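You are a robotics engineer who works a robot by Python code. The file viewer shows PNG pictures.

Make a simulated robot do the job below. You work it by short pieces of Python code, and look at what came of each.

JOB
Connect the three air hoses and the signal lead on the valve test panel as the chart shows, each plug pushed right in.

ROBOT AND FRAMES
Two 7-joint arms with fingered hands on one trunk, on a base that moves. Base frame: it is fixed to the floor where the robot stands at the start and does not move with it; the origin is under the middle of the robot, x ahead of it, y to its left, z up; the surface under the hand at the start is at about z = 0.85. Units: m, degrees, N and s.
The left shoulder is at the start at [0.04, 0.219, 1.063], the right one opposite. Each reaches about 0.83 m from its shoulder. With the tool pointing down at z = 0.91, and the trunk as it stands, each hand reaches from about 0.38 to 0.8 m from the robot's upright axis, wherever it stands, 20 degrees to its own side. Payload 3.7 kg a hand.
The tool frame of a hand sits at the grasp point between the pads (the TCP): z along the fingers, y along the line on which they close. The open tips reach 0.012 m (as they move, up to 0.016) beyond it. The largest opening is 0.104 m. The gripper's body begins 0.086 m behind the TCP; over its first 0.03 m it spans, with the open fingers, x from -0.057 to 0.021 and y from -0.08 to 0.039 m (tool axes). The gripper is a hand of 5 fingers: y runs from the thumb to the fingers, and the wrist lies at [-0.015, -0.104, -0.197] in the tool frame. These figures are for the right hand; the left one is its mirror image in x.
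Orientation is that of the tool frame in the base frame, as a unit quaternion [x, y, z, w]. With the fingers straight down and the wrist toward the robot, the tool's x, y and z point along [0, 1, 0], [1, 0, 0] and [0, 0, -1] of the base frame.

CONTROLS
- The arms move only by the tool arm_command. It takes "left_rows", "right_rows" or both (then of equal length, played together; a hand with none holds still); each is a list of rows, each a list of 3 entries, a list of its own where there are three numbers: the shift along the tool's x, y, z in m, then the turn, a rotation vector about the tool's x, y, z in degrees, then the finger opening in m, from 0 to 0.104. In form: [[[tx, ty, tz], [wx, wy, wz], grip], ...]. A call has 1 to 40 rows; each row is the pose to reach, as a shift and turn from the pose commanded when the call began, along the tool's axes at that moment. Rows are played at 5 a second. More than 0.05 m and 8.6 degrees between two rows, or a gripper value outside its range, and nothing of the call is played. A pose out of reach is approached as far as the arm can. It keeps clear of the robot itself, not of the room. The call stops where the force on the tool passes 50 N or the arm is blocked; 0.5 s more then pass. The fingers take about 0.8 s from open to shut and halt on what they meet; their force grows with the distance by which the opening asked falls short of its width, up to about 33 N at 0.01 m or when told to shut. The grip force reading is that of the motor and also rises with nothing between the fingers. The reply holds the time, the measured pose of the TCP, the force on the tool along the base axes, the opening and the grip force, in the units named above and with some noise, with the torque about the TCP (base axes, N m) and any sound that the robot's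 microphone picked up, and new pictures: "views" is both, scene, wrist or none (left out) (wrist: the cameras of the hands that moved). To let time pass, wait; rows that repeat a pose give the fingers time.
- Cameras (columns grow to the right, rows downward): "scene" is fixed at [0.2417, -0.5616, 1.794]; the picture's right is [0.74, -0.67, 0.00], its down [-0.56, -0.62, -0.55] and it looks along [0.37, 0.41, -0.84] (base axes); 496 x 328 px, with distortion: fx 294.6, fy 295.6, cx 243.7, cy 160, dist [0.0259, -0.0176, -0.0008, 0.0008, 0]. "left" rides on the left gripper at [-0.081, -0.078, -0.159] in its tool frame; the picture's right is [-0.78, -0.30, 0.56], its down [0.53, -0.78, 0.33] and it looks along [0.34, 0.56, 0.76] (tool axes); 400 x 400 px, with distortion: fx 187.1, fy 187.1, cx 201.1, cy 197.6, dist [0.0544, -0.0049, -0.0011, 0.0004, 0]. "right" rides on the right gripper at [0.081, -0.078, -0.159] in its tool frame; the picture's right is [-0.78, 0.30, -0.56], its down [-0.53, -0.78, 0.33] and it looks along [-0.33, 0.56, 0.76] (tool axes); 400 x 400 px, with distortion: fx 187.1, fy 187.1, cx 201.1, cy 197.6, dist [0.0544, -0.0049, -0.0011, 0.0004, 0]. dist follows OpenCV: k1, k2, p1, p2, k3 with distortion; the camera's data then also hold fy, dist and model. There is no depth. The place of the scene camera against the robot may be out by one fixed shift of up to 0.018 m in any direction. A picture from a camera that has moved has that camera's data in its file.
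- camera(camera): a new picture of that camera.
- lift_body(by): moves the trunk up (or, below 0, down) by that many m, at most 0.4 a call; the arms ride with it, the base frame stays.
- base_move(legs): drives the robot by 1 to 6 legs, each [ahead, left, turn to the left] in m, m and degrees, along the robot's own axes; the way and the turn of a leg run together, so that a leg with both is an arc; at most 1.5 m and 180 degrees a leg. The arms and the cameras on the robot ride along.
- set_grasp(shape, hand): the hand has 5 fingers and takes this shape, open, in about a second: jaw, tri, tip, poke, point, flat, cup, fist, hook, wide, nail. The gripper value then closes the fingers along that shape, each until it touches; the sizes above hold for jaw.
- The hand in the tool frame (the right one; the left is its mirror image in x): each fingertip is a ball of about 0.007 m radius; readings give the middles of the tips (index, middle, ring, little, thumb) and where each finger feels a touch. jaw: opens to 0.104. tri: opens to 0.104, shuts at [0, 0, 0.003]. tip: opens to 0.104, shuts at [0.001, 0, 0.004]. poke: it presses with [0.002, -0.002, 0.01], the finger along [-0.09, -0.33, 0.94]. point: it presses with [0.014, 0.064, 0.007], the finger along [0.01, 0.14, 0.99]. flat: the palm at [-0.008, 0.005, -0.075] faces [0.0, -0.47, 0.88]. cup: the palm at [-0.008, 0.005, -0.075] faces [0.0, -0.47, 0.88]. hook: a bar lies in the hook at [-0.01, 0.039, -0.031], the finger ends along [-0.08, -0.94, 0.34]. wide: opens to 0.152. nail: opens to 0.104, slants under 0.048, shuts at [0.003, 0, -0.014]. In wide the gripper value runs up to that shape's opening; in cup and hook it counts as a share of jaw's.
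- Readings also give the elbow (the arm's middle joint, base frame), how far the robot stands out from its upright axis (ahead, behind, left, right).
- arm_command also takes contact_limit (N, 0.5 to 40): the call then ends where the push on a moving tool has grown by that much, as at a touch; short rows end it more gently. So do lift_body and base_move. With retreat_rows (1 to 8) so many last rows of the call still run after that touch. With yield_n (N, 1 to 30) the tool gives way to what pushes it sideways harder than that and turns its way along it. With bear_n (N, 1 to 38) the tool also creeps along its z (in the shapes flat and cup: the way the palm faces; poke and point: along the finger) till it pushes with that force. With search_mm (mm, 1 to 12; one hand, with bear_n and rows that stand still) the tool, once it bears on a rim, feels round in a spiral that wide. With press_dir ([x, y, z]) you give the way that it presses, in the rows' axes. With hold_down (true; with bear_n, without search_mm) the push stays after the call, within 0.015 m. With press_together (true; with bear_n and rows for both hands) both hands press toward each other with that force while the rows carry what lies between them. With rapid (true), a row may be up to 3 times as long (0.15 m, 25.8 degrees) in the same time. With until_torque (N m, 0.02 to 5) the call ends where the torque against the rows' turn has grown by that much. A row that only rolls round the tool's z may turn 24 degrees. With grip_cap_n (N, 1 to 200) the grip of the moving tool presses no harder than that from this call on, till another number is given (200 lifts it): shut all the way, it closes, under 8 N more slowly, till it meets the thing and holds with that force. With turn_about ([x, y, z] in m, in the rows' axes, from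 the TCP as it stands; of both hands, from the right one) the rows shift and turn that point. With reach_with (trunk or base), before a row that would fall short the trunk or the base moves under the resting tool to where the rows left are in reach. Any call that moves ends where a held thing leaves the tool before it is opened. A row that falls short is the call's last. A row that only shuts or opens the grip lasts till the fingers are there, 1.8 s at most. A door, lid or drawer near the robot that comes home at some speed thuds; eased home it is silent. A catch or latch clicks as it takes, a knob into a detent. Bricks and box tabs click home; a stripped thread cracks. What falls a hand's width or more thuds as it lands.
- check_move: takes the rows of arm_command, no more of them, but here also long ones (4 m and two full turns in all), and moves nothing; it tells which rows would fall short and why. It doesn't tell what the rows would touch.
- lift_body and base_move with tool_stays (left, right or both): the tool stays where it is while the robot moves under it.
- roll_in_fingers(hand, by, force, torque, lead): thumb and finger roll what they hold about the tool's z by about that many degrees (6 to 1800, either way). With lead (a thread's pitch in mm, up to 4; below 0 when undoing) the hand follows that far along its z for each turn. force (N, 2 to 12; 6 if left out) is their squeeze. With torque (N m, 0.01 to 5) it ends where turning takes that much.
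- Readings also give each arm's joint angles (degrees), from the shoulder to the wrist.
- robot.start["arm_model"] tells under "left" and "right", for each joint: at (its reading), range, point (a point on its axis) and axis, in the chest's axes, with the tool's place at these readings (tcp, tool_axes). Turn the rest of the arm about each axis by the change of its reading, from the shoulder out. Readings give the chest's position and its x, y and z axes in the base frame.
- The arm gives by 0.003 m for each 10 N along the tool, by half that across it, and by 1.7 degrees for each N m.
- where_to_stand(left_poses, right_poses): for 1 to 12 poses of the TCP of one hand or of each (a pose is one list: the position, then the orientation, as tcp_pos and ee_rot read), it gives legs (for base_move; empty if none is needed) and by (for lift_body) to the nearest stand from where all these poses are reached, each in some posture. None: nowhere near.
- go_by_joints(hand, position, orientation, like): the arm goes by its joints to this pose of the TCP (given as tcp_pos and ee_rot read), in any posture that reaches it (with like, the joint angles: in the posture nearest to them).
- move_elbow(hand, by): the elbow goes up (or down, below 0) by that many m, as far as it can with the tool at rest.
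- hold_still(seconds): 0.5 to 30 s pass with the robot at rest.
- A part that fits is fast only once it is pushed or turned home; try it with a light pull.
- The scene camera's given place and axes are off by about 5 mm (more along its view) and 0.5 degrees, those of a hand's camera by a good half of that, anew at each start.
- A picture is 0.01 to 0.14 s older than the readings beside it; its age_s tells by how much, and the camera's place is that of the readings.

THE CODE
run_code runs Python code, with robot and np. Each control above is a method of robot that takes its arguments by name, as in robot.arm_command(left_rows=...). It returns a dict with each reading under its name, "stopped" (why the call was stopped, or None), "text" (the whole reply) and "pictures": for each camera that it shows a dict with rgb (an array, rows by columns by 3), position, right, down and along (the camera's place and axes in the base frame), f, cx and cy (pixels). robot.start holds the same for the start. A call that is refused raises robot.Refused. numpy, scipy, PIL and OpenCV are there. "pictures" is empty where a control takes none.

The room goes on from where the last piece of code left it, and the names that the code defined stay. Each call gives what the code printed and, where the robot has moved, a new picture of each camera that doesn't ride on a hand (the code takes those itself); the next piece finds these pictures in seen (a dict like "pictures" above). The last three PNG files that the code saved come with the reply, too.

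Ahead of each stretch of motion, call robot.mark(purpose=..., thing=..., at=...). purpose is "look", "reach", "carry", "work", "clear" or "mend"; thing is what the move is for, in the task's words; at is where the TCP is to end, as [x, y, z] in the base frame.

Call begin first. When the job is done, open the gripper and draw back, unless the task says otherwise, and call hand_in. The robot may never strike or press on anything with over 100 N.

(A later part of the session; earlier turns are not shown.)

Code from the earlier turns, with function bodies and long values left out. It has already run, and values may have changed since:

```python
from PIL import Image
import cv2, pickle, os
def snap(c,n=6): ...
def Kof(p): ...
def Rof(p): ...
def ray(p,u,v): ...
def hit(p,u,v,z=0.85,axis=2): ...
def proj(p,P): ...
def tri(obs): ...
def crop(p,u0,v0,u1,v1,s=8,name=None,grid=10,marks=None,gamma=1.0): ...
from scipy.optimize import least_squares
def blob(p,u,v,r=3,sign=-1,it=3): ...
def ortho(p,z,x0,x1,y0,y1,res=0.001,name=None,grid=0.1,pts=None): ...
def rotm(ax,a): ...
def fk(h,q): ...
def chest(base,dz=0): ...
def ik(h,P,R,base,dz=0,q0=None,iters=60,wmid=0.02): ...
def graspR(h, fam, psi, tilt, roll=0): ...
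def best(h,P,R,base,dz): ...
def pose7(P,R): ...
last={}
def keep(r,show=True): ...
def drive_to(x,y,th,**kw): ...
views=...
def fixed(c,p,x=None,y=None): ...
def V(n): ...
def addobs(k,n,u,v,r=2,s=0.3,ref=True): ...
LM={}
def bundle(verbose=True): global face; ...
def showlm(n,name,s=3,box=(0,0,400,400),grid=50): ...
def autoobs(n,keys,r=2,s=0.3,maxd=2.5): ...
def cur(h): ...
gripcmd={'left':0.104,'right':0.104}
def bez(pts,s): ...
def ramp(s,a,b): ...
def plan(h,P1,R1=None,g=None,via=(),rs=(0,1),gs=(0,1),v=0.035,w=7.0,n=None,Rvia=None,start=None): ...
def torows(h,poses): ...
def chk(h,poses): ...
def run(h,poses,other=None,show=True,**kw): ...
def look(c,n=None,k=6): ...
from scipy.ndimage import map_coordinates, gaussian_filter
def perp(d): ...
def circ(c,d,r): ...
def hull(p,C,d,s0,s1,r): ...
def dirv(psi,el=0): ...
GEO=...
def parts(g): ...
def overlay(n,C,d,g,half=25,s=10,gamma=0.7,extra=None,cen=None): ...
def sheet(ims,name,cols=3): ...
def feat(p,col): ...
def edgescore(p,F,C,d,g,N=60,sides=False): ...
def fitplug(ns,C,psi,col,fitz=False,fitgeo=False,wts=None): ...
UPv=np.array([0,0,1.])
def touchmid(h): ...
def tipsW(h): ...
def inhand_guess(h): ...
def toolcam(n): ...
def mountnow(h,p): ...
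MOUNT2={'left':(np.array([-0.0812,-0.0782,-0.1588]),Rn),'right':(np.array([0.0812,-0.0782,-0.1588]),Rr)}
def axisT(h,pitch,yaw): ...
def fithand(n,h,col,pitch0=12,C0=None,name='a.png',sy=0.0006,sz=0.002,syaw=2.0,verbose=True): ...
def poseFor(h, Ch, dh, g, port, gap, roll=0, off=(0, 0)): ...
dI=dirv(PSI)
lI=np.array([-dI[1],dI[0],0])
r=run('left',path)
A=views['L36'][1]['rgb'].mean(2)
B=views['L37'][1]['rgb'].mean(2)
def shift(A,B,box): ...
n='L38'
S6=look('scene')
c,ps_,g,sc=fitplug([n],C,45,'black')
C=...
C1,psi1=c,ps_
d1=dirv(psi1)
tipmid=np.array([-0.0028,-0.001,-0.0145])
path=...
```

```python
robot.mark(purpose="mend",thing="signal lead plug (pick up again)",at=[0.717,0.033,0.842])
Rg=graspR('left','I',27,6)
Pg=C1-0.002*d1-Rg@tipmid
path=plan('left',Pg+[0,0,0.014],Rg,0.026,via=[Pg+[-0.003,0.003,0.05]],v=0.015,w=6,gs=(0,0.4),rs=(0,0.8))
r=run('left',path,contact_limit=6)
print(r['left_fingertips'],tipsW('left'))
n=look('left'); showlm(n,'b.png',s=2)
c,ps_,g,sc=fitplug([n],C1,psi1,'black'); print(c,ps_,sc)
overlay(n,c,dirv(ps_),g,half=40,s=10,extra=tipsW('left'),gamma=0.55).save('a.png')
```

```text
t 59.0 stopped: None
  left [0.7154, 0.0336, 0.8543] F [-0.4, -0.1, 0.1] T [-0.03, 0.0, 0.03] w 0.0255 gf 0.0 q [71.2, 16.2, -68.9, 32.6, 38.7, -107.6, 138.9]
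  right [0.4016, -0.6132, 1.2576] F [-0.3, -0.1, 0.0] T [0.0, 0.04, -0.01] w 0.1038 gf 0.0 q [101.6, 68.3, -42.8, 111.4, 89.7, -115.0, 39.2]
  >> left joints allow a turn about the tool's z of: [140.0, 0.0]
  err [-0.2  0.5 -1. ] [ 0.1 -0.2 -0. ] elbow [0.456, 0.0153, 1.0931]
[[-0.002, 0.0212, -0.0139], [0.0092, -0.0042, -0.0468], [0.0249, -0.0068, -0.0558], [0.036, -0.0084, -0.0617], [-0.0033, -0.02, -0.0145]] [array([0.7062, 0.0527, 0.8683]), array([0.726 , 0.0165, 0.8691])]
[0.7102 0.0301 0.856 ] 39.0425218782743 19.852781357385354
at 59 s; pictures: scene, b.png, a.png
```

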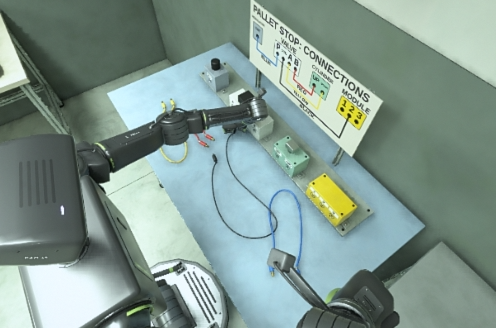

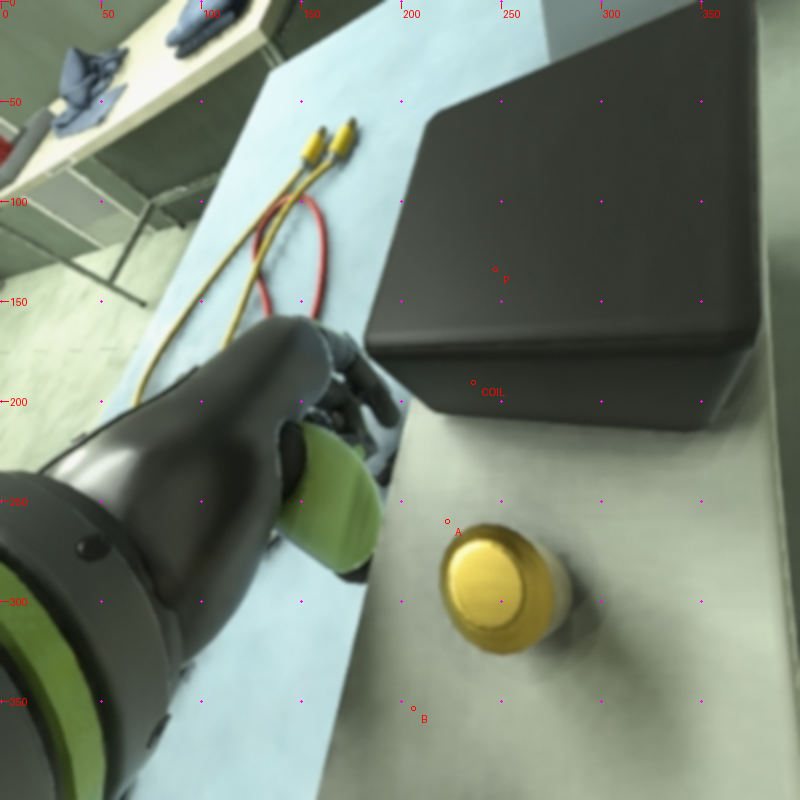

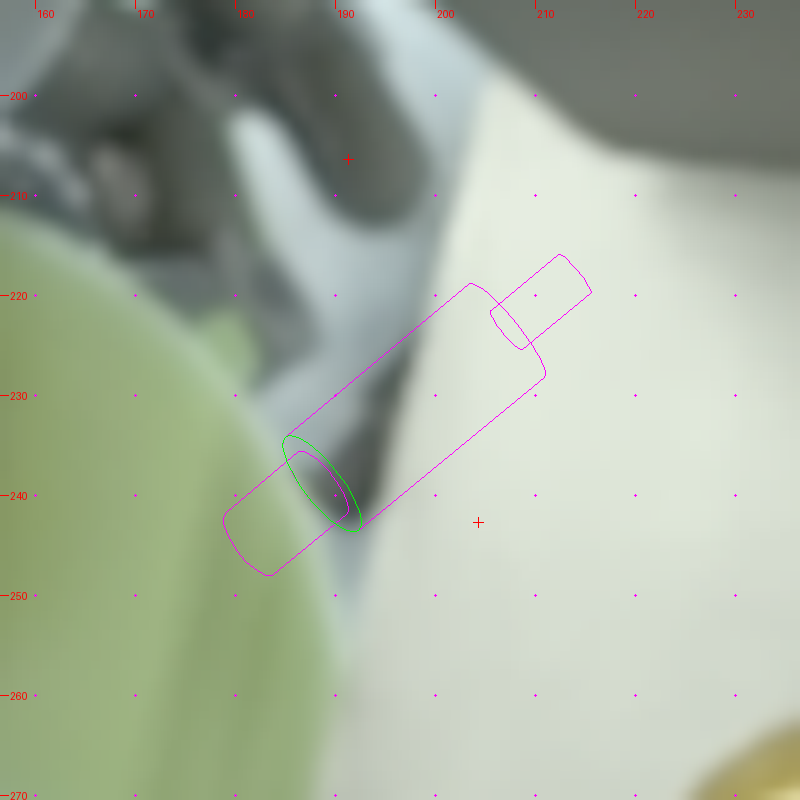

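```python
print('coil corner',tri([(V('L38'),252,171),(V(n),183,171)]),'silencer',tri([(V('L38'),337,203),(V(n),243,291)]),'cam',V(n)['position'])
r=run('left',[(Pg+[0,0,0.014-0.002*i],Rg,0.026) for i in range(1,5)]+[(Pg+[0,0,0.006-0.0012*i],Rg,0.026) for i in range(1,9)],contact_limit=2.5); print(r['left_fingertips'],tipsW('left'))
P,R=cur('left')
if r['stopped'] and tipsW('left')[0][2]<0.861:
    r=run('left',[(P,R,0.0)]*4,bear_n=4,press_dir=[float(a) for a in R.T@[0,0,-1]],grip_cap_n=15); print(r['left_fingertips'],tipsW('left'))
    P,R=cur('left')
    r=run('left',[(P+[0,0,z],R,0.0) for z in [0.003,0.008]]); print(r['left_fingertips'],tipsW('left'))
n=look('left'); crop(V(n),160,190,240,270,10,'a.png',gamma=0.55)
```

```text
coil corner (array([0.7708, 0.0215, 0.973 ]), [array([-1.48, -2.33]), array([0.57, 4.33])]) silencer (array([ 0.7903, -0.0131,  0.963 ]), [array([-2.78, -1.17]), array([1.61, 4.58])]) cam [ 0.8066 -0.0093  1.0191]
t 61.6 stopped: stopped in row 11 (left hand): the force on the tool changed by as much as was asked; the commanded pose now lies on the row's line, as far along as the tool got
  left [0.7171, 0.0316, 0.8426] F [-0.1, 0.4, 0.6] T [0.01, -0.03, -0.02] w 0.0261 gf 0.1 q [71.0, 14.3, -68.8, 28.2, 38.3, -105.1, 137.6]
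  right [0.4018, -0.6129, 1.2576] F [-1.0, 0.1, 0.3] T [0.0, -0.03, -0.01] w 0.1038 gf 0.0 q [101.6, 68.3, -42.8, 111.3, 89.7, -115.0, 39.2]
  >> left_touch: [[-0.0019, 0.0198, -0.0071], -, -, -, [0.0026, -0.0229, -0.0071]]
  >> left joints allow a turn about the tool's z of: [140.0, 0.0]
  >> stopped in row 11 (left hand): the force on the tool changed by as much as was asked; the commanded pose now lies on the row's line, as far along as the tool got
  err [ 1.5 -1.5  4.9] [-0.2  0.2 -0. ] elbow [0.4576, 0.0059, 1.0913]
[[-0.002, 0.0212, -0.0139], [0.0092, -0.0042, -0.0468], [0.0249, -0.0068, -0.0558], [0.036, -0.0084, -0.0617], [-0.0021, -0.0211, -0.0152]] [array([0.708 , 0.0508, 0.8566]), array([0.7272, 0.0131, 0.858 ])]
t 63.3 stopped: None
  left [0.7187, 0.0325, 0.8408] F [-0.2, 0.1, 2.9] T [0.04, 0.03, 0.02] w 0.0097 gf 14.6 q [71.1, 13.8, -68.8, 27.1, 38.1, -104.6, 137.3]
  right [0.4013, -0.6133, 1.2577] F [0.6, 0.5, -0.1] T [-0.03, 0.01, -0.02] w 0.1038 gf 0.0 q [101.6, 68.3, -42.8, 111.4, 89.7, -115.0, 39.2]
  >> left_mean force: [-0.13, 0.25, 2.91]
  >> left_touch: [[-0.0041, 0.0081, -0.0126], -, -, -, [-0.0013, -0.0084, -0.015]]
  >> right_mean force: [0.07, 0.17, 0.08]
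  >> left joints allow a turn about the tool's z of: [140.0, 0.0]
  err [ 1.6  0.9 -1.8] [ 0.1 -0.1  0. ] elbow [0.4551, 0.0055, 1.0911]
[[-0.0036, 0.01, -0.0151], [0.0091, -0.0042, -0.0539], [0.0246, -0.0065, -0.0617], [0.0352, -0.0071, -0.0673], [-0.0033, -0.013, -0.0167]] [array([0.716 , 0.0423, 0.8562]), array([0.726 , 0.0216, 0.8578])]
t 64.1 stopped: None
  left [0.7171, 0.0328, 0.849] F [1.2, -0.7, -0.2] T [0.01, 0.0, 0.0] w 0.009 gf 15.2 q [71.2, 15.0, -68.5, 29.9, 38.2, -106.4, 137.9]
  right [0.4015, -0.613, 1.2578] F [-0.1, -1.0, -0.2] T [0.03, 0.01, 0.02] w 0.1038 gf 0.1 q [101.6, 68.3, -42.8, 111.4, 89.8, -115.0, 39.2]
  >> left_touch: [[-0.0038, 0.0058, -0.0134], -, -, -, [-0.0017, -0.0072, -0.0151]]
  >> left joints allow a turn about the tool's z of: [140.0, 0.0]
  err [-1.6  0.3  0.2] [-0.   0.1  0. ] elbow [0.456, 0.0128, 1.0941]
[[-0.0031, 0.0095, -0.0145], [0.009, -0.0021, -0.0589], [0.0249, -0.0047, -0.0651], [0.0366, -0.0066, -0.0702], [-0.0033, -0.013, -0.0167]] [array([0.7142, 0.042 , 0.8637]), array([0.7244, 0.0219, 0.8659])]
at 64 s; pictures: scene, a.png
```

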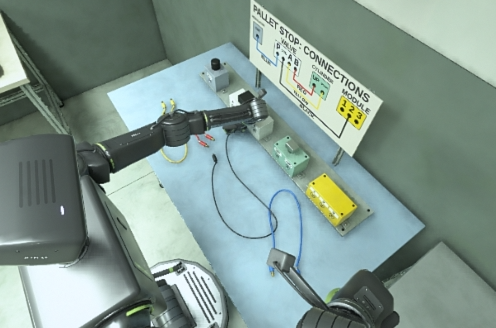

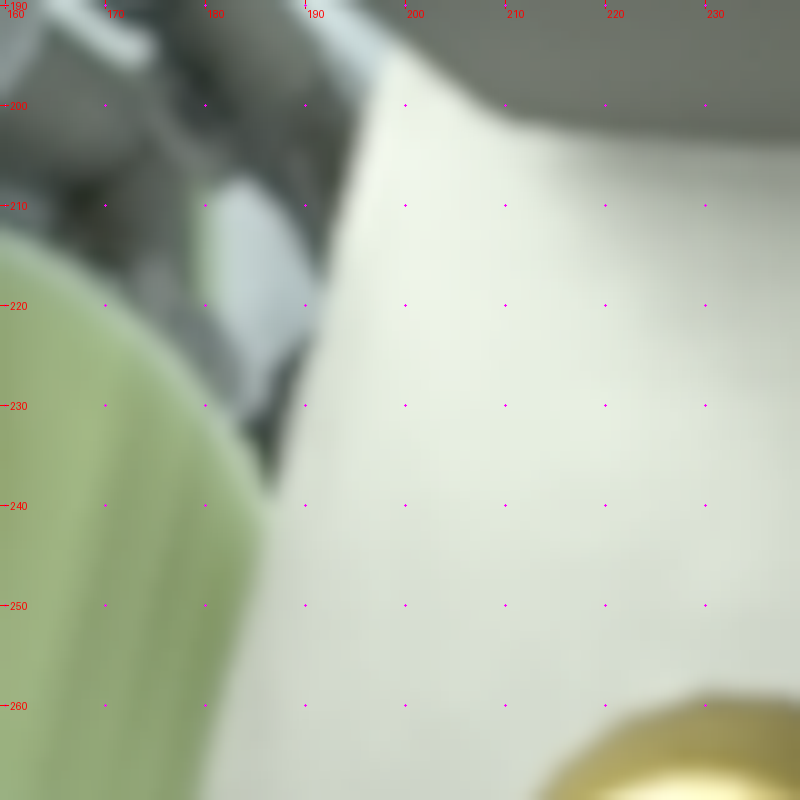

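```python
robot.mark(purpose="carry",thing="signal lead plug to COIL",at=[0.748,0.052,0.885])
Ch=np.array([-0.004,-0.001,-0.014]); dh=axisT('left',6,0)
Pp,Rp=poseFor('left',Ch,dh,GEO['black'],'COIL',0.028)
P,R=cur('left')
path=plan('left',Pp,Rp,0.0,via=[P+[-0.003,0.003,0.03]],v=0.012,w=5,rs=(0.1,1))
r=run('left',path); print(r['left_fingertips'])
n=look('left'); showlm(n,'b.png',s=2)
if r.get('left_touch'): Ch,dh,_=fithand(n,'left','black',pitch0=6,syaw=5)
```

```text
t 66.6 stopped: None
  left [0.721, 0.0577, 0.8847] F [0.1, 0.2, -0.5] T [-0.03, 0.03, 0.04] w 0.009 gf 15.6 q [69.2, 35.9, -72.4, 68.0, 37.4, -101.6, 119.2]
  right [0.4025, -0.613, 1.258] F [-0.1, -0.1, 0.2] T [0.0, 0.02, -0.06] w 0.1038 gf 0.0 q [101.6, 68.3, -42.8, 111.3, 89.7, -115.0, 39.1]
  >> left_touch: [[-0.0035, 0.0061, -0.0142], -, -, -, [-0.0019, -0.0079, -0.0152]]
  >> left joints allow a turn about the tool's z of: [180.0, -40.0]
  err [-0.5  0.9 -0. ] [-0.1 -0.3  0.1] elbow [0.4256, 0.1237, 1.0962]
[[-0.0031, 0.0095, -0.0145], [0.009, -0.0021, -0.0589], [0.0249, -0.0047, -0.0651], [0.0369, -0.0052, -0.0711], [-0.0033, -0.013, -0.0167]]
in hand C [-0.0054 -0.002  -0.0152] pitch -3.1 yaw 2.1 score 37.5 touch mid [-0.0027 -0.0009 -0.0147] tip [-0.0269 -0.0012 -0.0164]
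at 67 s; pictures: scene, b.png, a.png
```

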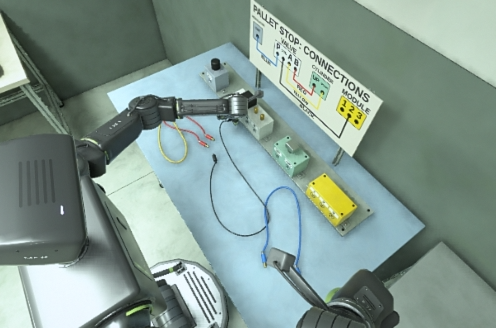

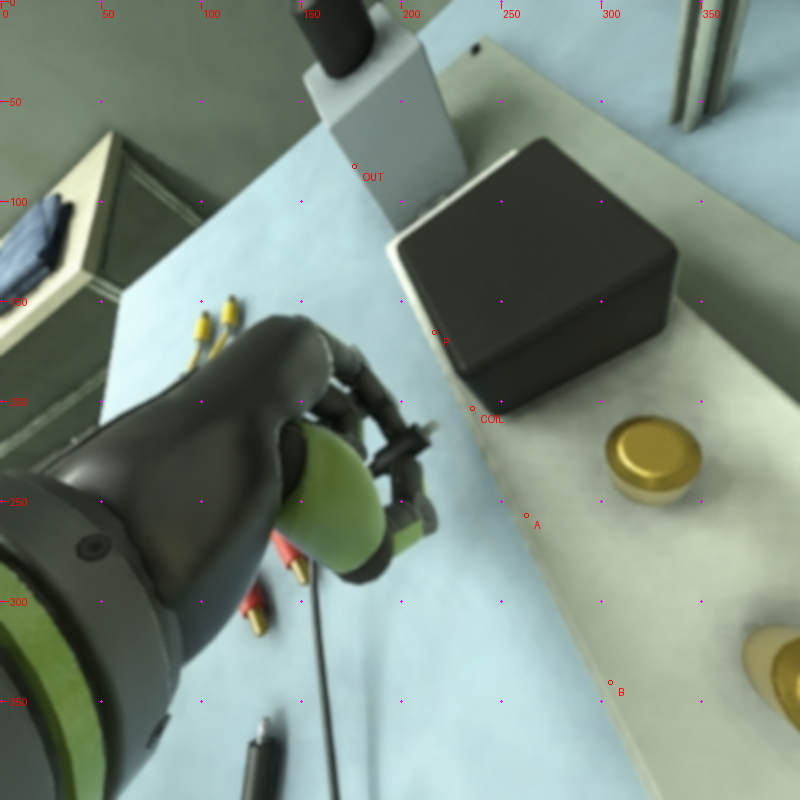

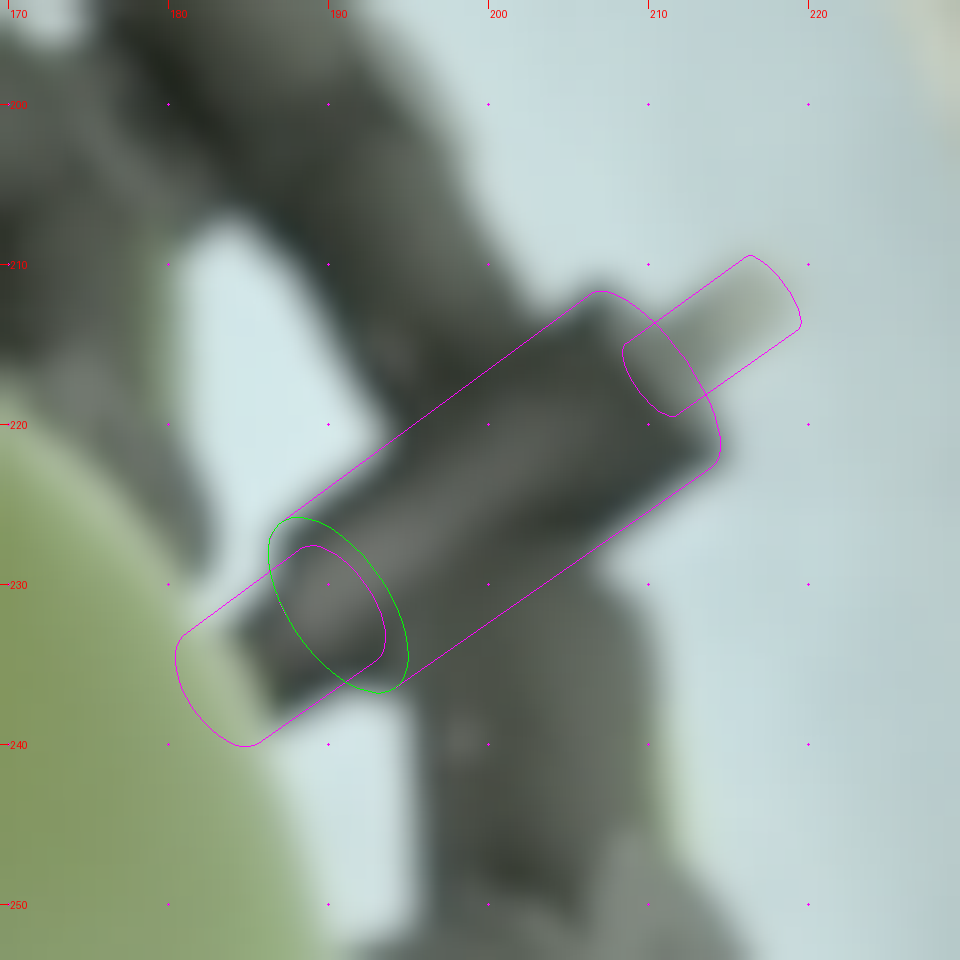

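```python
from scipy.special import erf
def sdist(h,U,Vv):
    # signed distance to convex polygon (negative inside)
    c=h.mean(0); a=h; b=np.roll(h,-1,0); e=b-a; L=np.linalg.norm(e,axis=1); ok=L>1e-6; a=a[ok];e=e[ok];L=L[ok]
    n=np.stack([e[:,1],-e[:,0]],1)/L[:,None]; n*=np.sign(((a-c)*n).sum(1))[:,None]
    return np.max((U[...,None]-a[:,0])*n[:,0]+(Vv[...,None]-a[:,1])*n[:,1],-1)
def hull2(p,C,d,s0,r0,s1,r1):
    uv=proj(p,np.vstack([circ(C+d*s0,d,r0),circ(C+d*s1,d,r1)]))
    i=cv2.convexHull(uv.astype(np.float32),returnPoints=False)[:,0]; return uv[i]
def layers(p,C,d,g,box,ss=3,sig=0.9):
    u0,v0,u1,v1=box
    U,Vv=np.meshgrid(u0+(np.arange((u1-u0)*ss)+.5)/ss-.5,v0+(np.arange((v1-v0)*ss)+.5)/ss-.5)
    m=lambda h:np.clip(0.5-sdist(h,U,Vv)*ss,0,1)
    L=g['L']; body=m(hull2(p,C,d,-L/2,g['r'],L/2,g['r'])); pin=m(hull2(p,C,d,L/2,g['pr'],L/2+g['pl'],g['pr'])); fer=m(hull2(p,C,d,-L/2,g['fr']+0.0002,-L/2-g['fl'],g['fr']-0.0008))
    if (p['position']-C)@d>L/2: b=np.maximum(body,fer)*(1-pin); pn=pin
    else: b=np.maximum(body,fer); pn=pin*(1-b)
    f=lambda a:gaussian_filter(a,sig*ss).reshape(v1-v0,ss,u1-u0,ss).mean((1,3))
    return f(b),f(pn)
def polymask(polys,box):
    u0,v0,u1,v1=box; M=np.zeros((v1-v0,u1-u0),np.uint8)
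    for q in polys: cv2.fillPoly(M,[np.round(np.array(q)-[u0,v0]).astype(np.int32)],1)
    return M>0
nH=n; p=toolcam(nH); box=(178,202,228,244)
I=p['rgb'][box[1]:box[3],box[0]:box[2]].mean(2)
M=polymask([[(205,205),(225,203),(226,226),(213,231),(209,226),(205,212)],[(185,222),(191,221),(193,226),(186,232),(184,231)],[(189,235),(193,235),(193,241),(189,241)]],box)
g=GEO['black']
def rfit(pi,show=False):
    def res(x):
        C=np.array([x[0],x[1],-0.0147*1e3])*1e-3; b,pn=layers(p,C,axisT('left',pi,x[2]),g,box,sig=x[3])
        A=np.stack([np.ones(M.sum()),b[M],pn[M]],1); co=np.linalg.lstsq(A,I[M],rcond=None)[0]
        res.img=co[0]+co[1]*b+co[2]*pn
        return A@co-I[M]
    s=least_squares(res,[-5.4,-2,3,0.9],diff_step=None,x_scale=[1,1,3,0.3],jac='3-point'); res(s.x)
    return s.x,np.sqrt(2*s.cost/M.sum()),res.img
ims=[]
for pi in [-8,-3,2,6,10,15]:
    x,e,img=rfit(pi); d=axisT('left',pi,x[2]); print(pi,x,round(e,2),'tip',np.array([x[0],x[1],-14.7])+d*21.5)
    if pi in(-3,6): ims.append(Image.fromarray(np.clip(np.where(M,img,I*0.6),0,255).astype(np.uint8)).resize((500,420),Image.BICUBIC).convert('RGB'))
ims.append(Image.fromarray(I.astype(np.uint8)).resize((500,420),Image.BICUBIC).convert('RGB')); sheet(ims,'a.png')
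S7=look('scene'); crop(V(S7),205,90,270,140,14,'b.png',marks=proj(V(S7),[LM['COIL'],cur('left')[0]+cur('left')[1]@Ch]))
```

```text
-8 [-5.3546 -1.924   0.9724  1.061 ] 12.24 tip [-26.6423  -1.5591 -17.6918]
-3 [-5.42   -1.9335  3.7565  0.9646] 11.79 tip [-26.8444  -0.5249 -15.8228]
2 [-5.4722 -1.9336  6.5574  0.918 ] 11.8 tip [-26.8185   0.5216 -13.9546]
6 [-5.5724 -1.939   8.856   0.9012] 11.91 tip [-26.6997   1.3709 -12.4794]
10 [-5.6732 -1.9338 11.023   0.8934] 11.98 tip [-26.456    2.177  -11.0354]
15 [-5.8591 -1.9265 13.6092  0.8985] 12.07 tip [-26.0435   3.1324  -9.2916]
at 70 s; pictures: a.png, b.png
```

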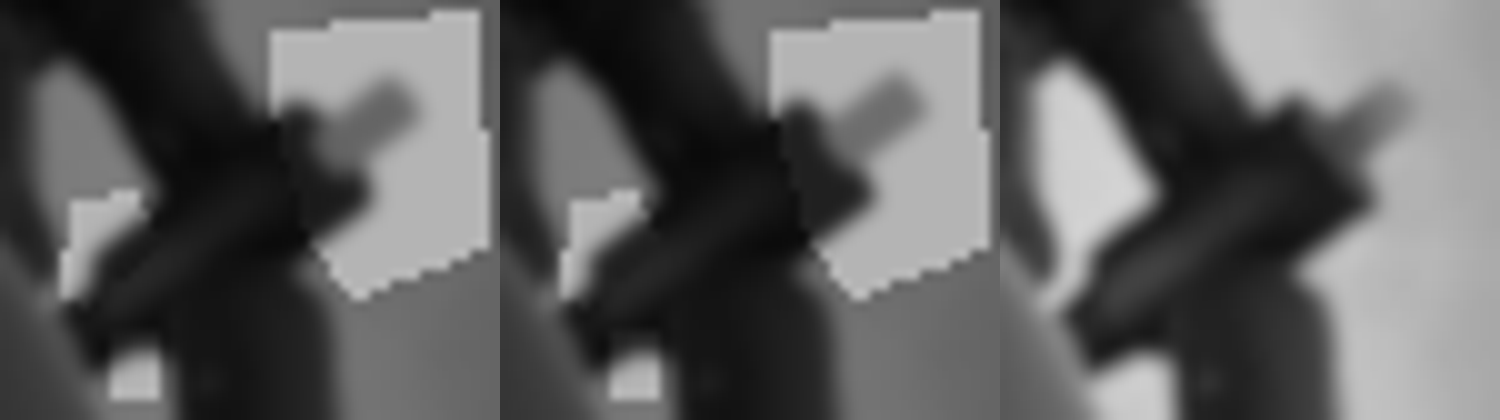

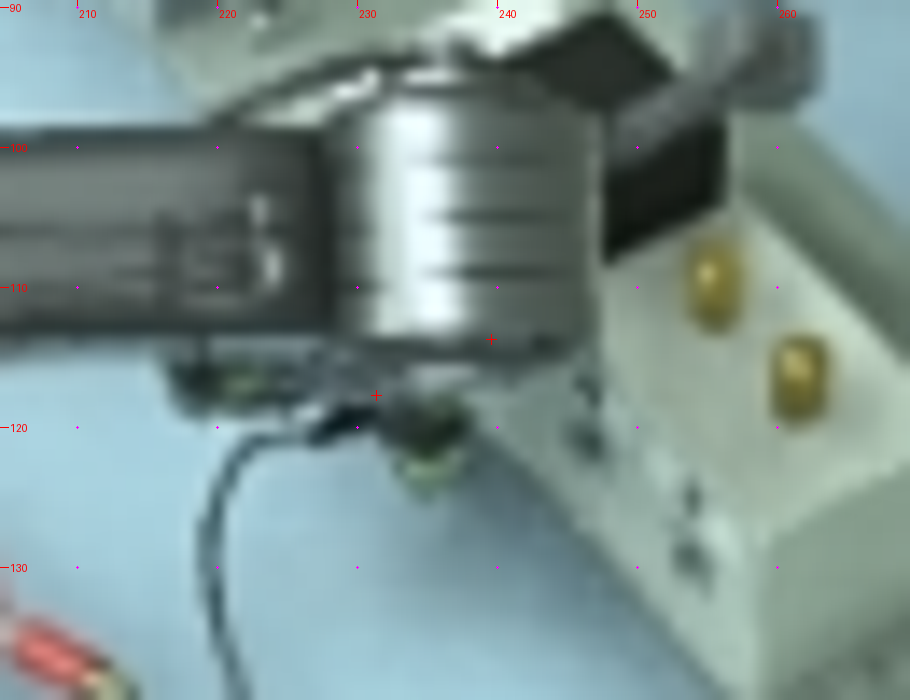

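```python
Ch=np.array([-0.0053,-0.0017,-0.0143]); dh=axisT('left',4,7.7)
def gapnow(h,port,g,Ch,dh):
    P,R=cur(h); f=P+R@(Ch+dh*g['L']/2); t=P+R@(Ch+dh*(g['L']/2+g['pl']))-LM[port]
    return 'gap %.1f mm, pin tip left %.1f up %.1f'%((LM[port]-f)@dI*1e3,t@lI*1e3,t[2]*1e3)
def Fp(h,key='_contact_force'):
    F=np.array(last[h+key]); return np.round([F@dI,F@lI,F[2]],1)
Pp,Rp=poseFor('left',Ch,dh,GEO['black'],'COIL',0.014)
run('left',plan('left',Pp,Rp,0.0,v=0.006,w=3))
print(gapnow('left','COIL',GEO['black'],Ch,dh))
robot.mark(purpose="work",thing="signal lead plug into COIL",at=[float(a) for a in Pp+dI*0.014])
r=run('left',[(Pp+dI*0.0015*i,Rp,0.0) for i in range(1,11)],contact_limit=3)
print(gapnow('left','COIL',GEO['black'],Ch,dh),Fp('left'))
n=look('left'); crop(V(n),160,180,250,270,10,'a.png',gamma=0.6,marks=proj(V(n),[LM['COIL']]))
```

```text
t 73.6 stopped: None
  left [0.7357, 0.0559, 0.8853] F [0.3, -0.6, 0.5] T [-0.01, -0.02, 0.02] w 0.0092 gf 14.8 q [70.2, 35.1, -73.4, 64.8, 37.2, -97.2, 110.4]
  right [0.4025, -0.6131, 1.2579] F [0.2, -0.4, 0.4] T [0.0, -0.03, -0.01] w 0.1038 gf 0.1 q [101.6, 68.3, -42.8, 111.3, 89.7, -115.0, 39.2]
  >> left_touch: [[-0.0032, 0.0056, -0.0142], -, -, -, [-0.0034, -0.0075, -0.0161]]
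  >> left joints allow a turn about the tool's z of: [160.0, -40.0]
  err [ 1.7 -0.5  0.9] [0.  0.1 0.2] elbow [0.4288, 0.12, 1.1]
gap 12.3 mm, pin tip left -0.2 up 0.8
t 75.6 stopped: stopped in row 7 (left hand): the force on the tool changed by as much as was asked; the commanded pose now lies on the row's line, as far along as the tool got
  left [0.74, 0.0565, 0.8834] F [-0.2, 1.8, 0.9] T [-0.05, -0.01, 0.03] w 0.0093 gf 14.8 q [70.4, 34.2, -73.4, 62.9, 36.9, -96.1, 109.4]
  right [0.4027, -0.6126, 1.258] F [0.0, -0.2, -0.4] T [-0.01, 0.0, 0.02] w 0.1038 gf 0.1 q [101.5, 68.3, -42.8, 111.3, 89.7, -114.9, 39.1]
  >> left_touch: [[-0.0038, 0.0053, -0.0155], -, -, -, [-0.0023, -0.0086, -0.0147]]
  >> left joints allow a turn about the tool's z of: [150.0, -30.0]
  >> stopped in row 7 (left hand): the force on the tool changed by as much as was asked; the commanded pose now lies on the row's line, as far along as the tool got
  err [-8.9  2.1 -1. ] [-0.1 -0.  -0.3] elbow [0.4307, 0.1148, 1.0984]
gap 8.1 mm, pin tip left 0.8 up -1.0 [-0.4  1.8  0.9]
at 76 s; pictures: scene, a.png
```

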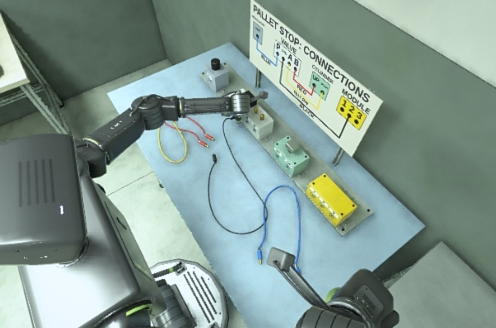

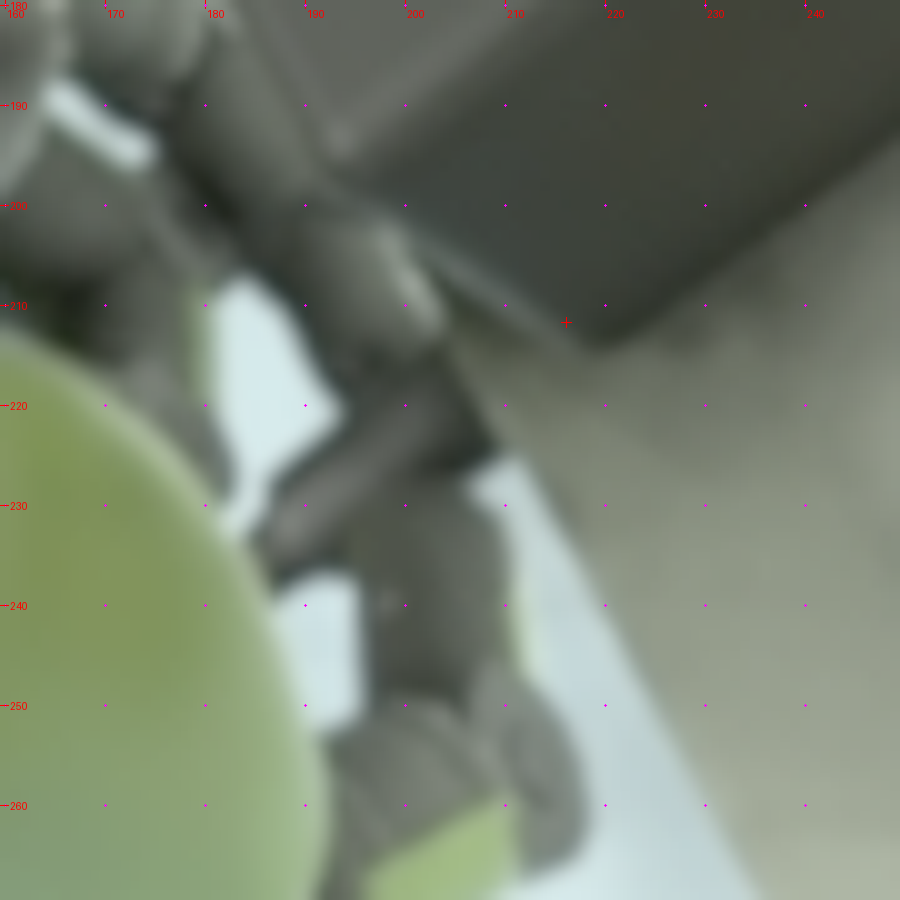

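```python
def pd(h,v): return [float(a) for a in cur(h)[1].T@v]
def camTCP(h,k=10):
    ps=[robot.camera(camera=h)['pictures'][h] for _ in range(k)]
    pos=np.mean([p['position'] for p in ps],0); Rc=np.mean([Rof(p) for p in ps],0); U,_,Vt=np.linalg.svd(Rc); Rc=(U@Vt).T
    R=Rc@MOUNT2[h][1].T; return pos-R@MOUNT2[h][0],R,np.std([p['position'] for p in ps],0)
print(camTCP('left')[::2])
P,R=cur('left')
r=run('left',[(P,R,0.0)]*6,bear_n=4,press_dir=pd('left',dI))
print(gapnow('left','COIL',GEO['black'],Ch,dh),Fp('left'),Fp('left','_mean force'))
n=look('left'); crop(V(n),160,180,250,270,10,'a.png',gamma=0.6,marks=proj(V(n),[LM['COIL']]))
```

```text
(array([0.741 , 0.0554, 0.8834]), array([0., 0., 0.]))
t 77.0 stopped: None
  left [0.7415, 0.0559, 0.8817] F [-3.3, 3.1, -0.4] T [-0.08, -0.06, 0.05] w 0.0093 gf 15.0 q [70.4, 33.7, -73.4, 62.0, 36.9, -95.9, 109.2]
  right [0.4012, -0.6125, 1.2579] F [0.1, -0.4, 0.1] T [0.01, -0.01, 0.02] w 0.1038 gf 0.0 q [101.5, 68.3, -42.8, 111.3, 89.6, -114.9, 39.1]
  >> left_mean force: [-2.32, 3.1, 0.09]
  >> left_touch: [[-0.0043, 0.006, -0.015], -, -, -, [-0.002, -0.0083, -0.015]]
  >> right_mean force: [0.1, 0.27, -0.04]
  >> left joints allow a turn about the tool's z of: [150.0, -30.0]
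  err [ 1.5 -0.6 -1.7] [0.  0.1 0.2] elbow [0.4344, 0.1132, 1.0997]
gap 6.5 mm, pin tip left 0.5 up -2.8 [-3.7  2.6 -0.4] [-2.7  2.8  0.1]
at 77 s; pictures: scene, a.png
```

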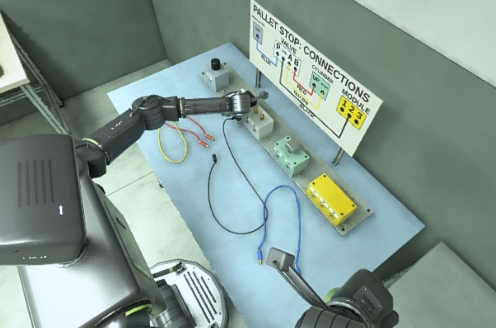

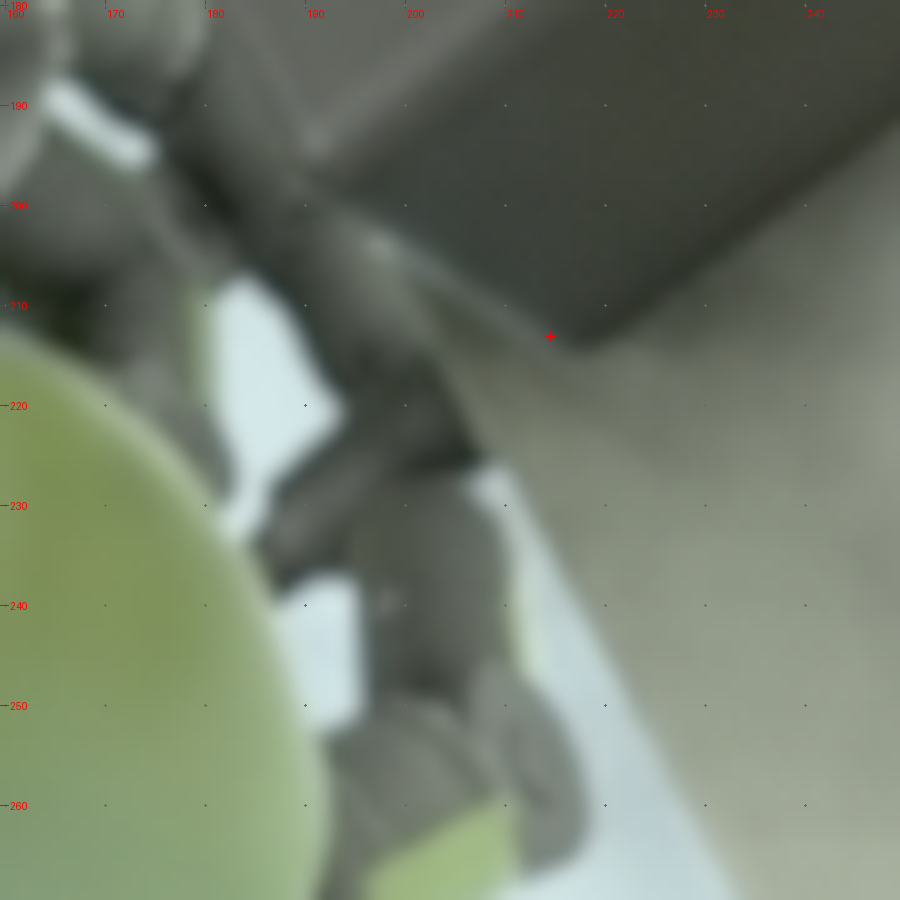

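```python
P,R=cur('left')
r=run('left',[(P+lI*s,R,0.0) for s in [0.0005,0.001,0.0015,0.0015,0.0015,0.0015,0.0015]],bear_n=4,press_dir=pd('left',dI))
print(gapnow('left','COIL',GEO['black'],Ch,dh),Fp('left'),Fp('left','_mean force'))
n=look('left'); crop(V(n),160,180,250,270,10,'a.png',gamma=0.6,marks=proj(V(n),[LM['COIL']]))
```

```text
t 78.7 stopped: None
  left [0.742, 0.0563, 0.8817] F [-2.5, 2.3, 0.9] T [-0.02, -0.1, 0.06] w 0.0093 gf 15.1 q [70.4, 33.7, -73.3, 61.9, 36.8, -95.8, 109.1]
  right [0.4011, -0.6127, 1.2579] F [0.2, 0.2, -1.1] T [0.05, 0.01, -0.02] w 0.1038 gf 0.0 q [101.5, 68.3, -42.8, 111.3, 89.6, -114.9, 39.1]
  >> left_mean force: [-3.07, 2.08, -0.07]
  >> left_touch: [[-0.0037, 0.0062, -0.0149], -, -, -, [-0.002, -0.0083, -0.0155]]
  >> right_mean force: [-0.18, -0.13, 0.1]
  >> left joints allow a turn about the tool's z of: [150.0, -30.0]
  err [ 0.3 -1.1  0. ] [0. 0. 0.] elbow [0.4344, 0.1132, 1.0997]
gap 6.1 mm, pin tip left 1.0 up -2.8 [-2.8  1.9  0.9] [-3.3  1.6 -0.1]
at 79 s; pictures: scene, a.png
```

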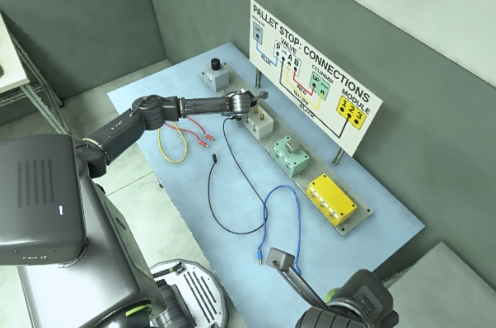

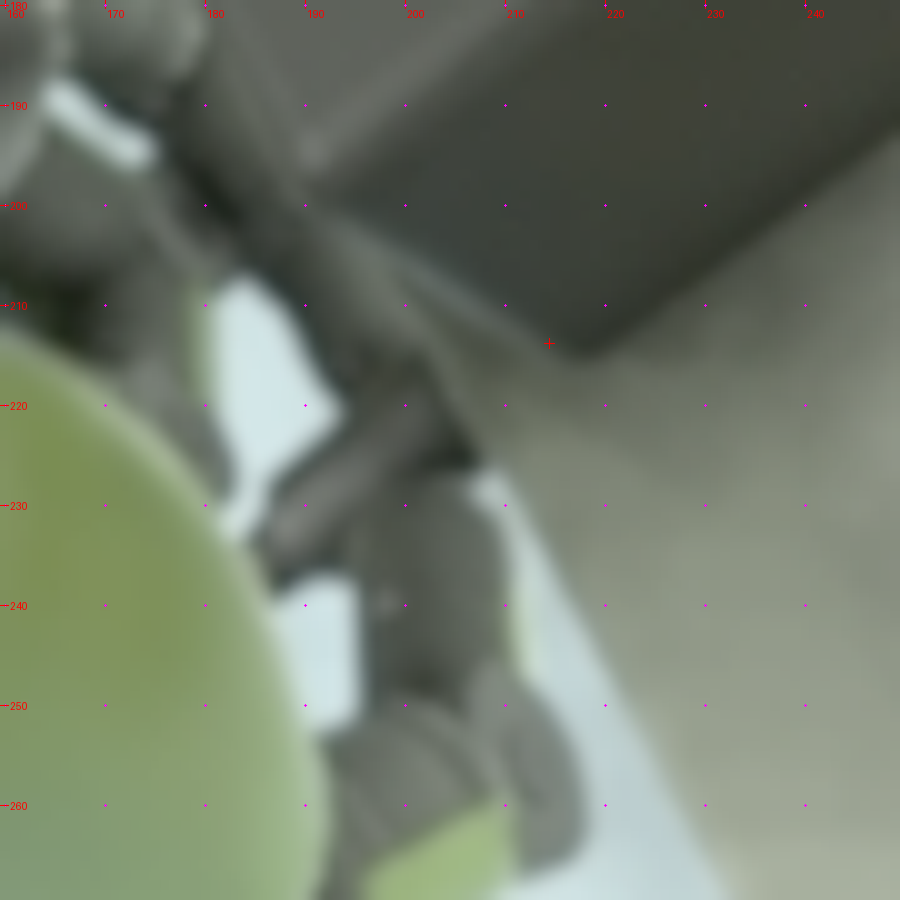

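```python
Ch=np.array([-0.0054,-0.0019,-0.0147]); dh=axisT('left',4,4.5)
P,R=cur('left')
g=GEO['black']; gap=(LM['COIL']-(P+R@(Ch+dh*g['L']/2)))@dI
Pp,Rp=poseFor('left',Ch,dh,g,'COIL',gap,off=(0.001,-0.0008)); print((Pp-P)*1e3)
path=plan('left',Pp,Rp,0.0,n=3)+[(Pp,Rp,0.0)]*5
r=run('left',path,bear_n=9,press_dir=pd('left',dI))
print(gapnow('left','COIL',g,Ch,dh),Fp('left'),Fp('left','_mean force')); print(r['left_fingertips'])
n=look('left'); crop(V(n),130,150,250,270,8,'a.png',gamma=0.6,marks=proj(V(n),[LM['COIL']]))
```

```text
[-0.1421 -0.023   1.5183]
t 80.5 stopped: None
  left [0.7439, 0.0556, 0.883] F [-7.7, 2.1, 0.3] T [-0.02, -0.15, 0.06] w 0.0086 gf 14.8 q [71.0, 31.4, -72.9, 57.7, 36.7, -97.0, 110.2]
  right [0.4009, -0.6128, 1.2579] F [0.2, 0.4, -0.3] T [-0.01, -0.02, 0.04] w 0.1038 gf 0.0 q [101.5, 68.2, -42.9, 111.2, 89.6, -114.9, 39.1]
  >> left_mean force: [-7.09, 1.91, 0.06]
  >> left_touch: [[-0.0043, 0.0059, -0.0151], -, -, -, [-0.0006, -0.0086, -0.0146]]
  >> right_mean force: [-0.05, -0.1, -0.02]
  >> left joints allow a turn about the tool's z of: [150.0, -30.0]
  err [ 2.  -0.7 -0.2] [0.1 0.4 0.1] elbow [0.439, 0.102, 1.1003]
gap 3.8 mm, pin tip left 0.6 up -1.2 [-7.9  1.   0.3] [-7.3  0.9  0.1]
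[[-0.004, 0.01, -0.0144], [0.009, -0.0021, -0.0589], [0.0251, -0.0035, -0.0645], [0.0369, -0.0052, -0.0711], [-0.0006, -0.0125, -0.0158]]
at 81 s; pictures: scene, a.png
```

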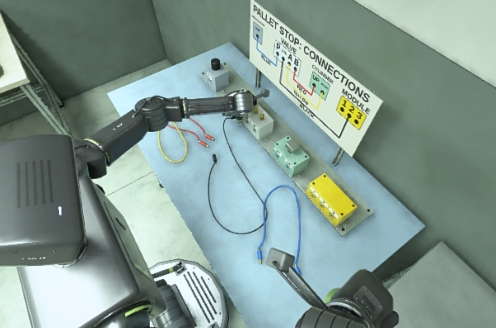

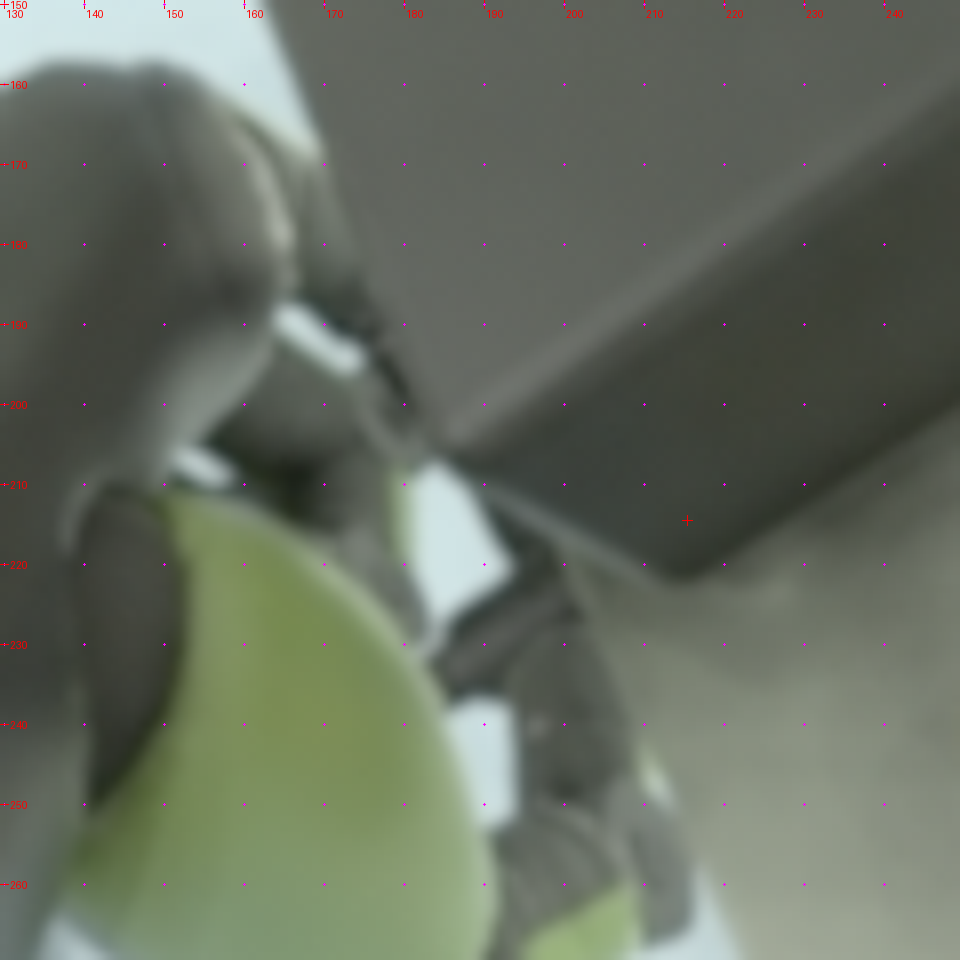

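```python
P,R=cur('left')
r=run('left',[(P,R,0.0)]*8,bear_n=16,press_dir=pd('left',dI),grip_cap_n=25)
print(gapnow('left','COIL',g,Ch,dh),Fp('left'),Fp('left','_mean force')); print(r['left_fingertips'])
n=look('left'); crop(V(n),130,150,250,270,8,'a.png',gamma=0.6,marks=proj(V(n),[LM['COIL']]))
```

```text
t 82.3 stopped: None
  left [0.7468, 0.0571, 0.8827] F [-14.1, 2.4, 0.8] T [-0.05, -0.24, 0.01] w 0.0075 gf 25.5 q [71.2, 30.8, -72.9, 56.2, 36.5, -96.5, 109.7]
  right [0.4008, -0.6114, 1.2583] F [-0.7, 0.1, -0.4] T [0.0, 0.02, 0.01] w 0.1038 gf 0.2 q [101.5, 68.2, -42.9, 111.2, 89.5, -114.9, 39.0]
  >> left_mean force: [-13.02, 2.83, 0.38]
  >> left_touch: [[-0.0026, 0.0066, -0.0149], -, -, -, [0.0001, -0.0073, -0.0165]]
  >> right_mean force: [0.12, -0.01, -0.13]
  >> left joints allow a turn about the tool's z of: [150.0, -20.0]
  err [ 2.9  1.5 -0.3] [ 0.1 -0.   0.1] elbow [0.4389, 0.0975, 1.1013]
gap 1.1 mm, pin tip left 2.5 up -1.5 [-14.3   0.5   0.8] [-13.3   1.    0.4]
[[-0.004, 0.01, -0.0144], [0.009, -0.0021, -0.0589], [0.0251, -0.0035, -0.0645], [0.0365, -0.0055, -0.0704], [0.0001, -0.0116, -0.0166]]
at 82 s; pictures: scene, a.png
```

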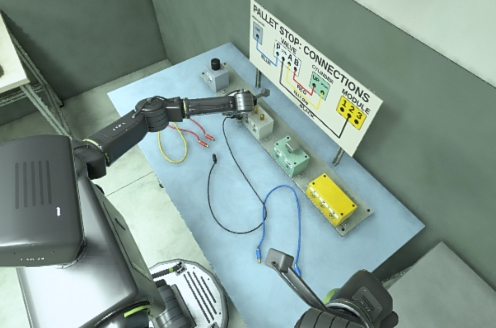

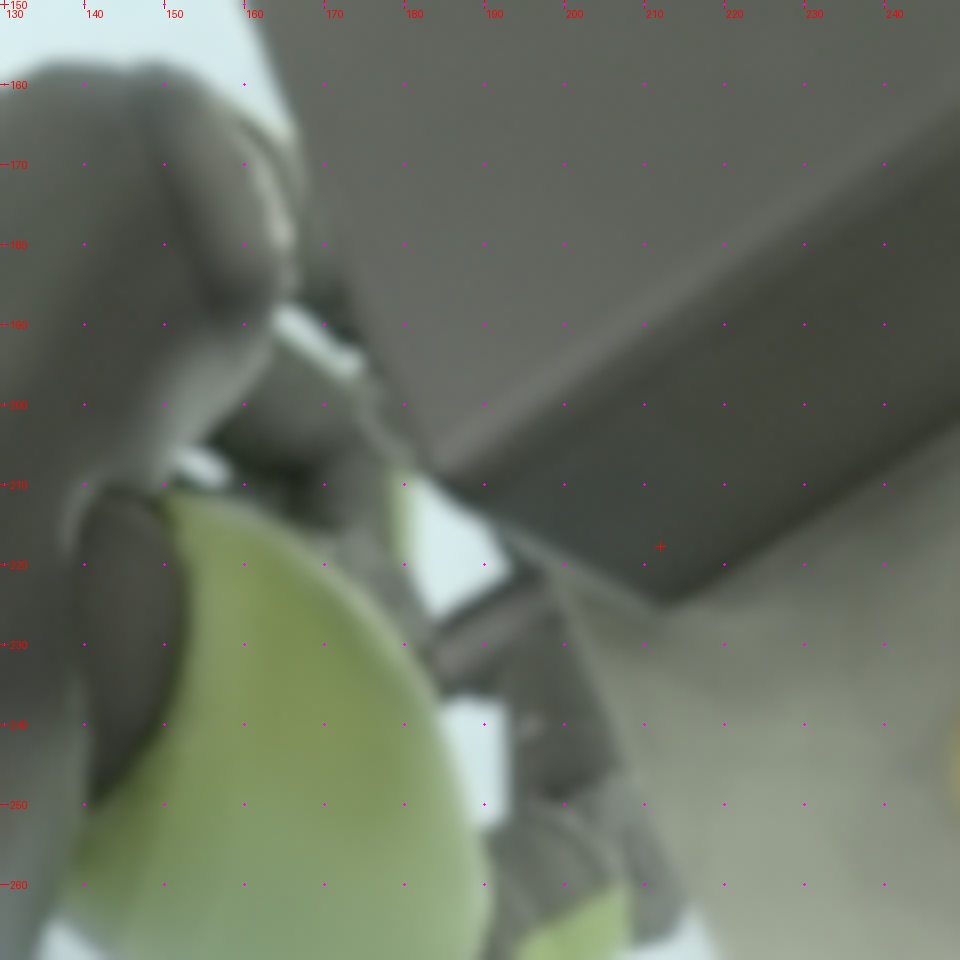

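```python
def about(P,R,Q,pitch=0,yaw=0):
    # pitch>0: plug's rear goes up (hand leans toward the panel); yaw>0: turn to the left
    M=rotm(UPv,np.radians(yaw))@rotm(lI,np.radians(pitch)); return Q+M@(P-Q),M@R
P,R=cur('left'); Q=LM['COIL']+dI*0.002
seq=[(0,0),(0,0),(0,0),(2,0),(2,2),(0,2.5),(-2,2),(-2.5,0),(-2,-2),(0,-2.5),(0,0),(0,0),(0,0)]
r=run('left',[(*about(P,R,Q,a,b),0.0) for a,b in seq],bear_n=20,press_dir=pd('left',dI))
print(gapnow('left','COIL',g,Ch,dh),Fp('left'),Fp('left','_mean force')); print(r['left_fingertips'])
n=look('left'); crop(V(n),130,150,250,270,8,'a.png',gamma=0.6,marks=proj(V(n),[LM['COIL']]))
```

```text
t 85.3 stopped: None
  left [0.7492, 0.0568, 0.8834] F [-19.0, 4.4, 1.4] T [-0.09, -0.3, 0.09] w 0.0071 gf 24.7 q [71.1, 30.1, -72.3, 55.0, 35.7, -96.0, 109.3]
  right [0.3999, -0.6119, 1.2594] F [-0.1, -0.8, -0.1] T [0.01, -0.02, -0.01] w 0.1038 gf 0.1 q [101.5, 68.2, -42.9, 111.2, 89.5, -114.9, 39.0]
  >> left_mean force: [-18.48, 4.86, 1.28]
  >> left_touch: [[-0.0031, 0.0058, -0.0142], -, -, -, [0.0008, -0.0065, -0.0167]]
  >> right_mean force: [0.07, -0.06, 0.07]
  >> left joints allow a turn about the tool's z of: [150.0, -20.0]
  err [ 2.4 -0.3  0.7] [ 0.1 -0.4  0.1] elbow [0.4386, 0.0954, 1.0989]
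gap -1.2 mm, pin tip left 2.6 up -0.7 [-19.4   1.8   1.4] [-19.    2.3   1.3]
[[-0.0032, 0.0107, -0.0139], [0.009, -0.0021, -0.0589], [0.0251, -0.0035, -0.0645], [0.0365, -0.0055, -0.0704], [0.0017, -0.0117, -0.016]]
at 85 s; pictures: scene, a.png
```

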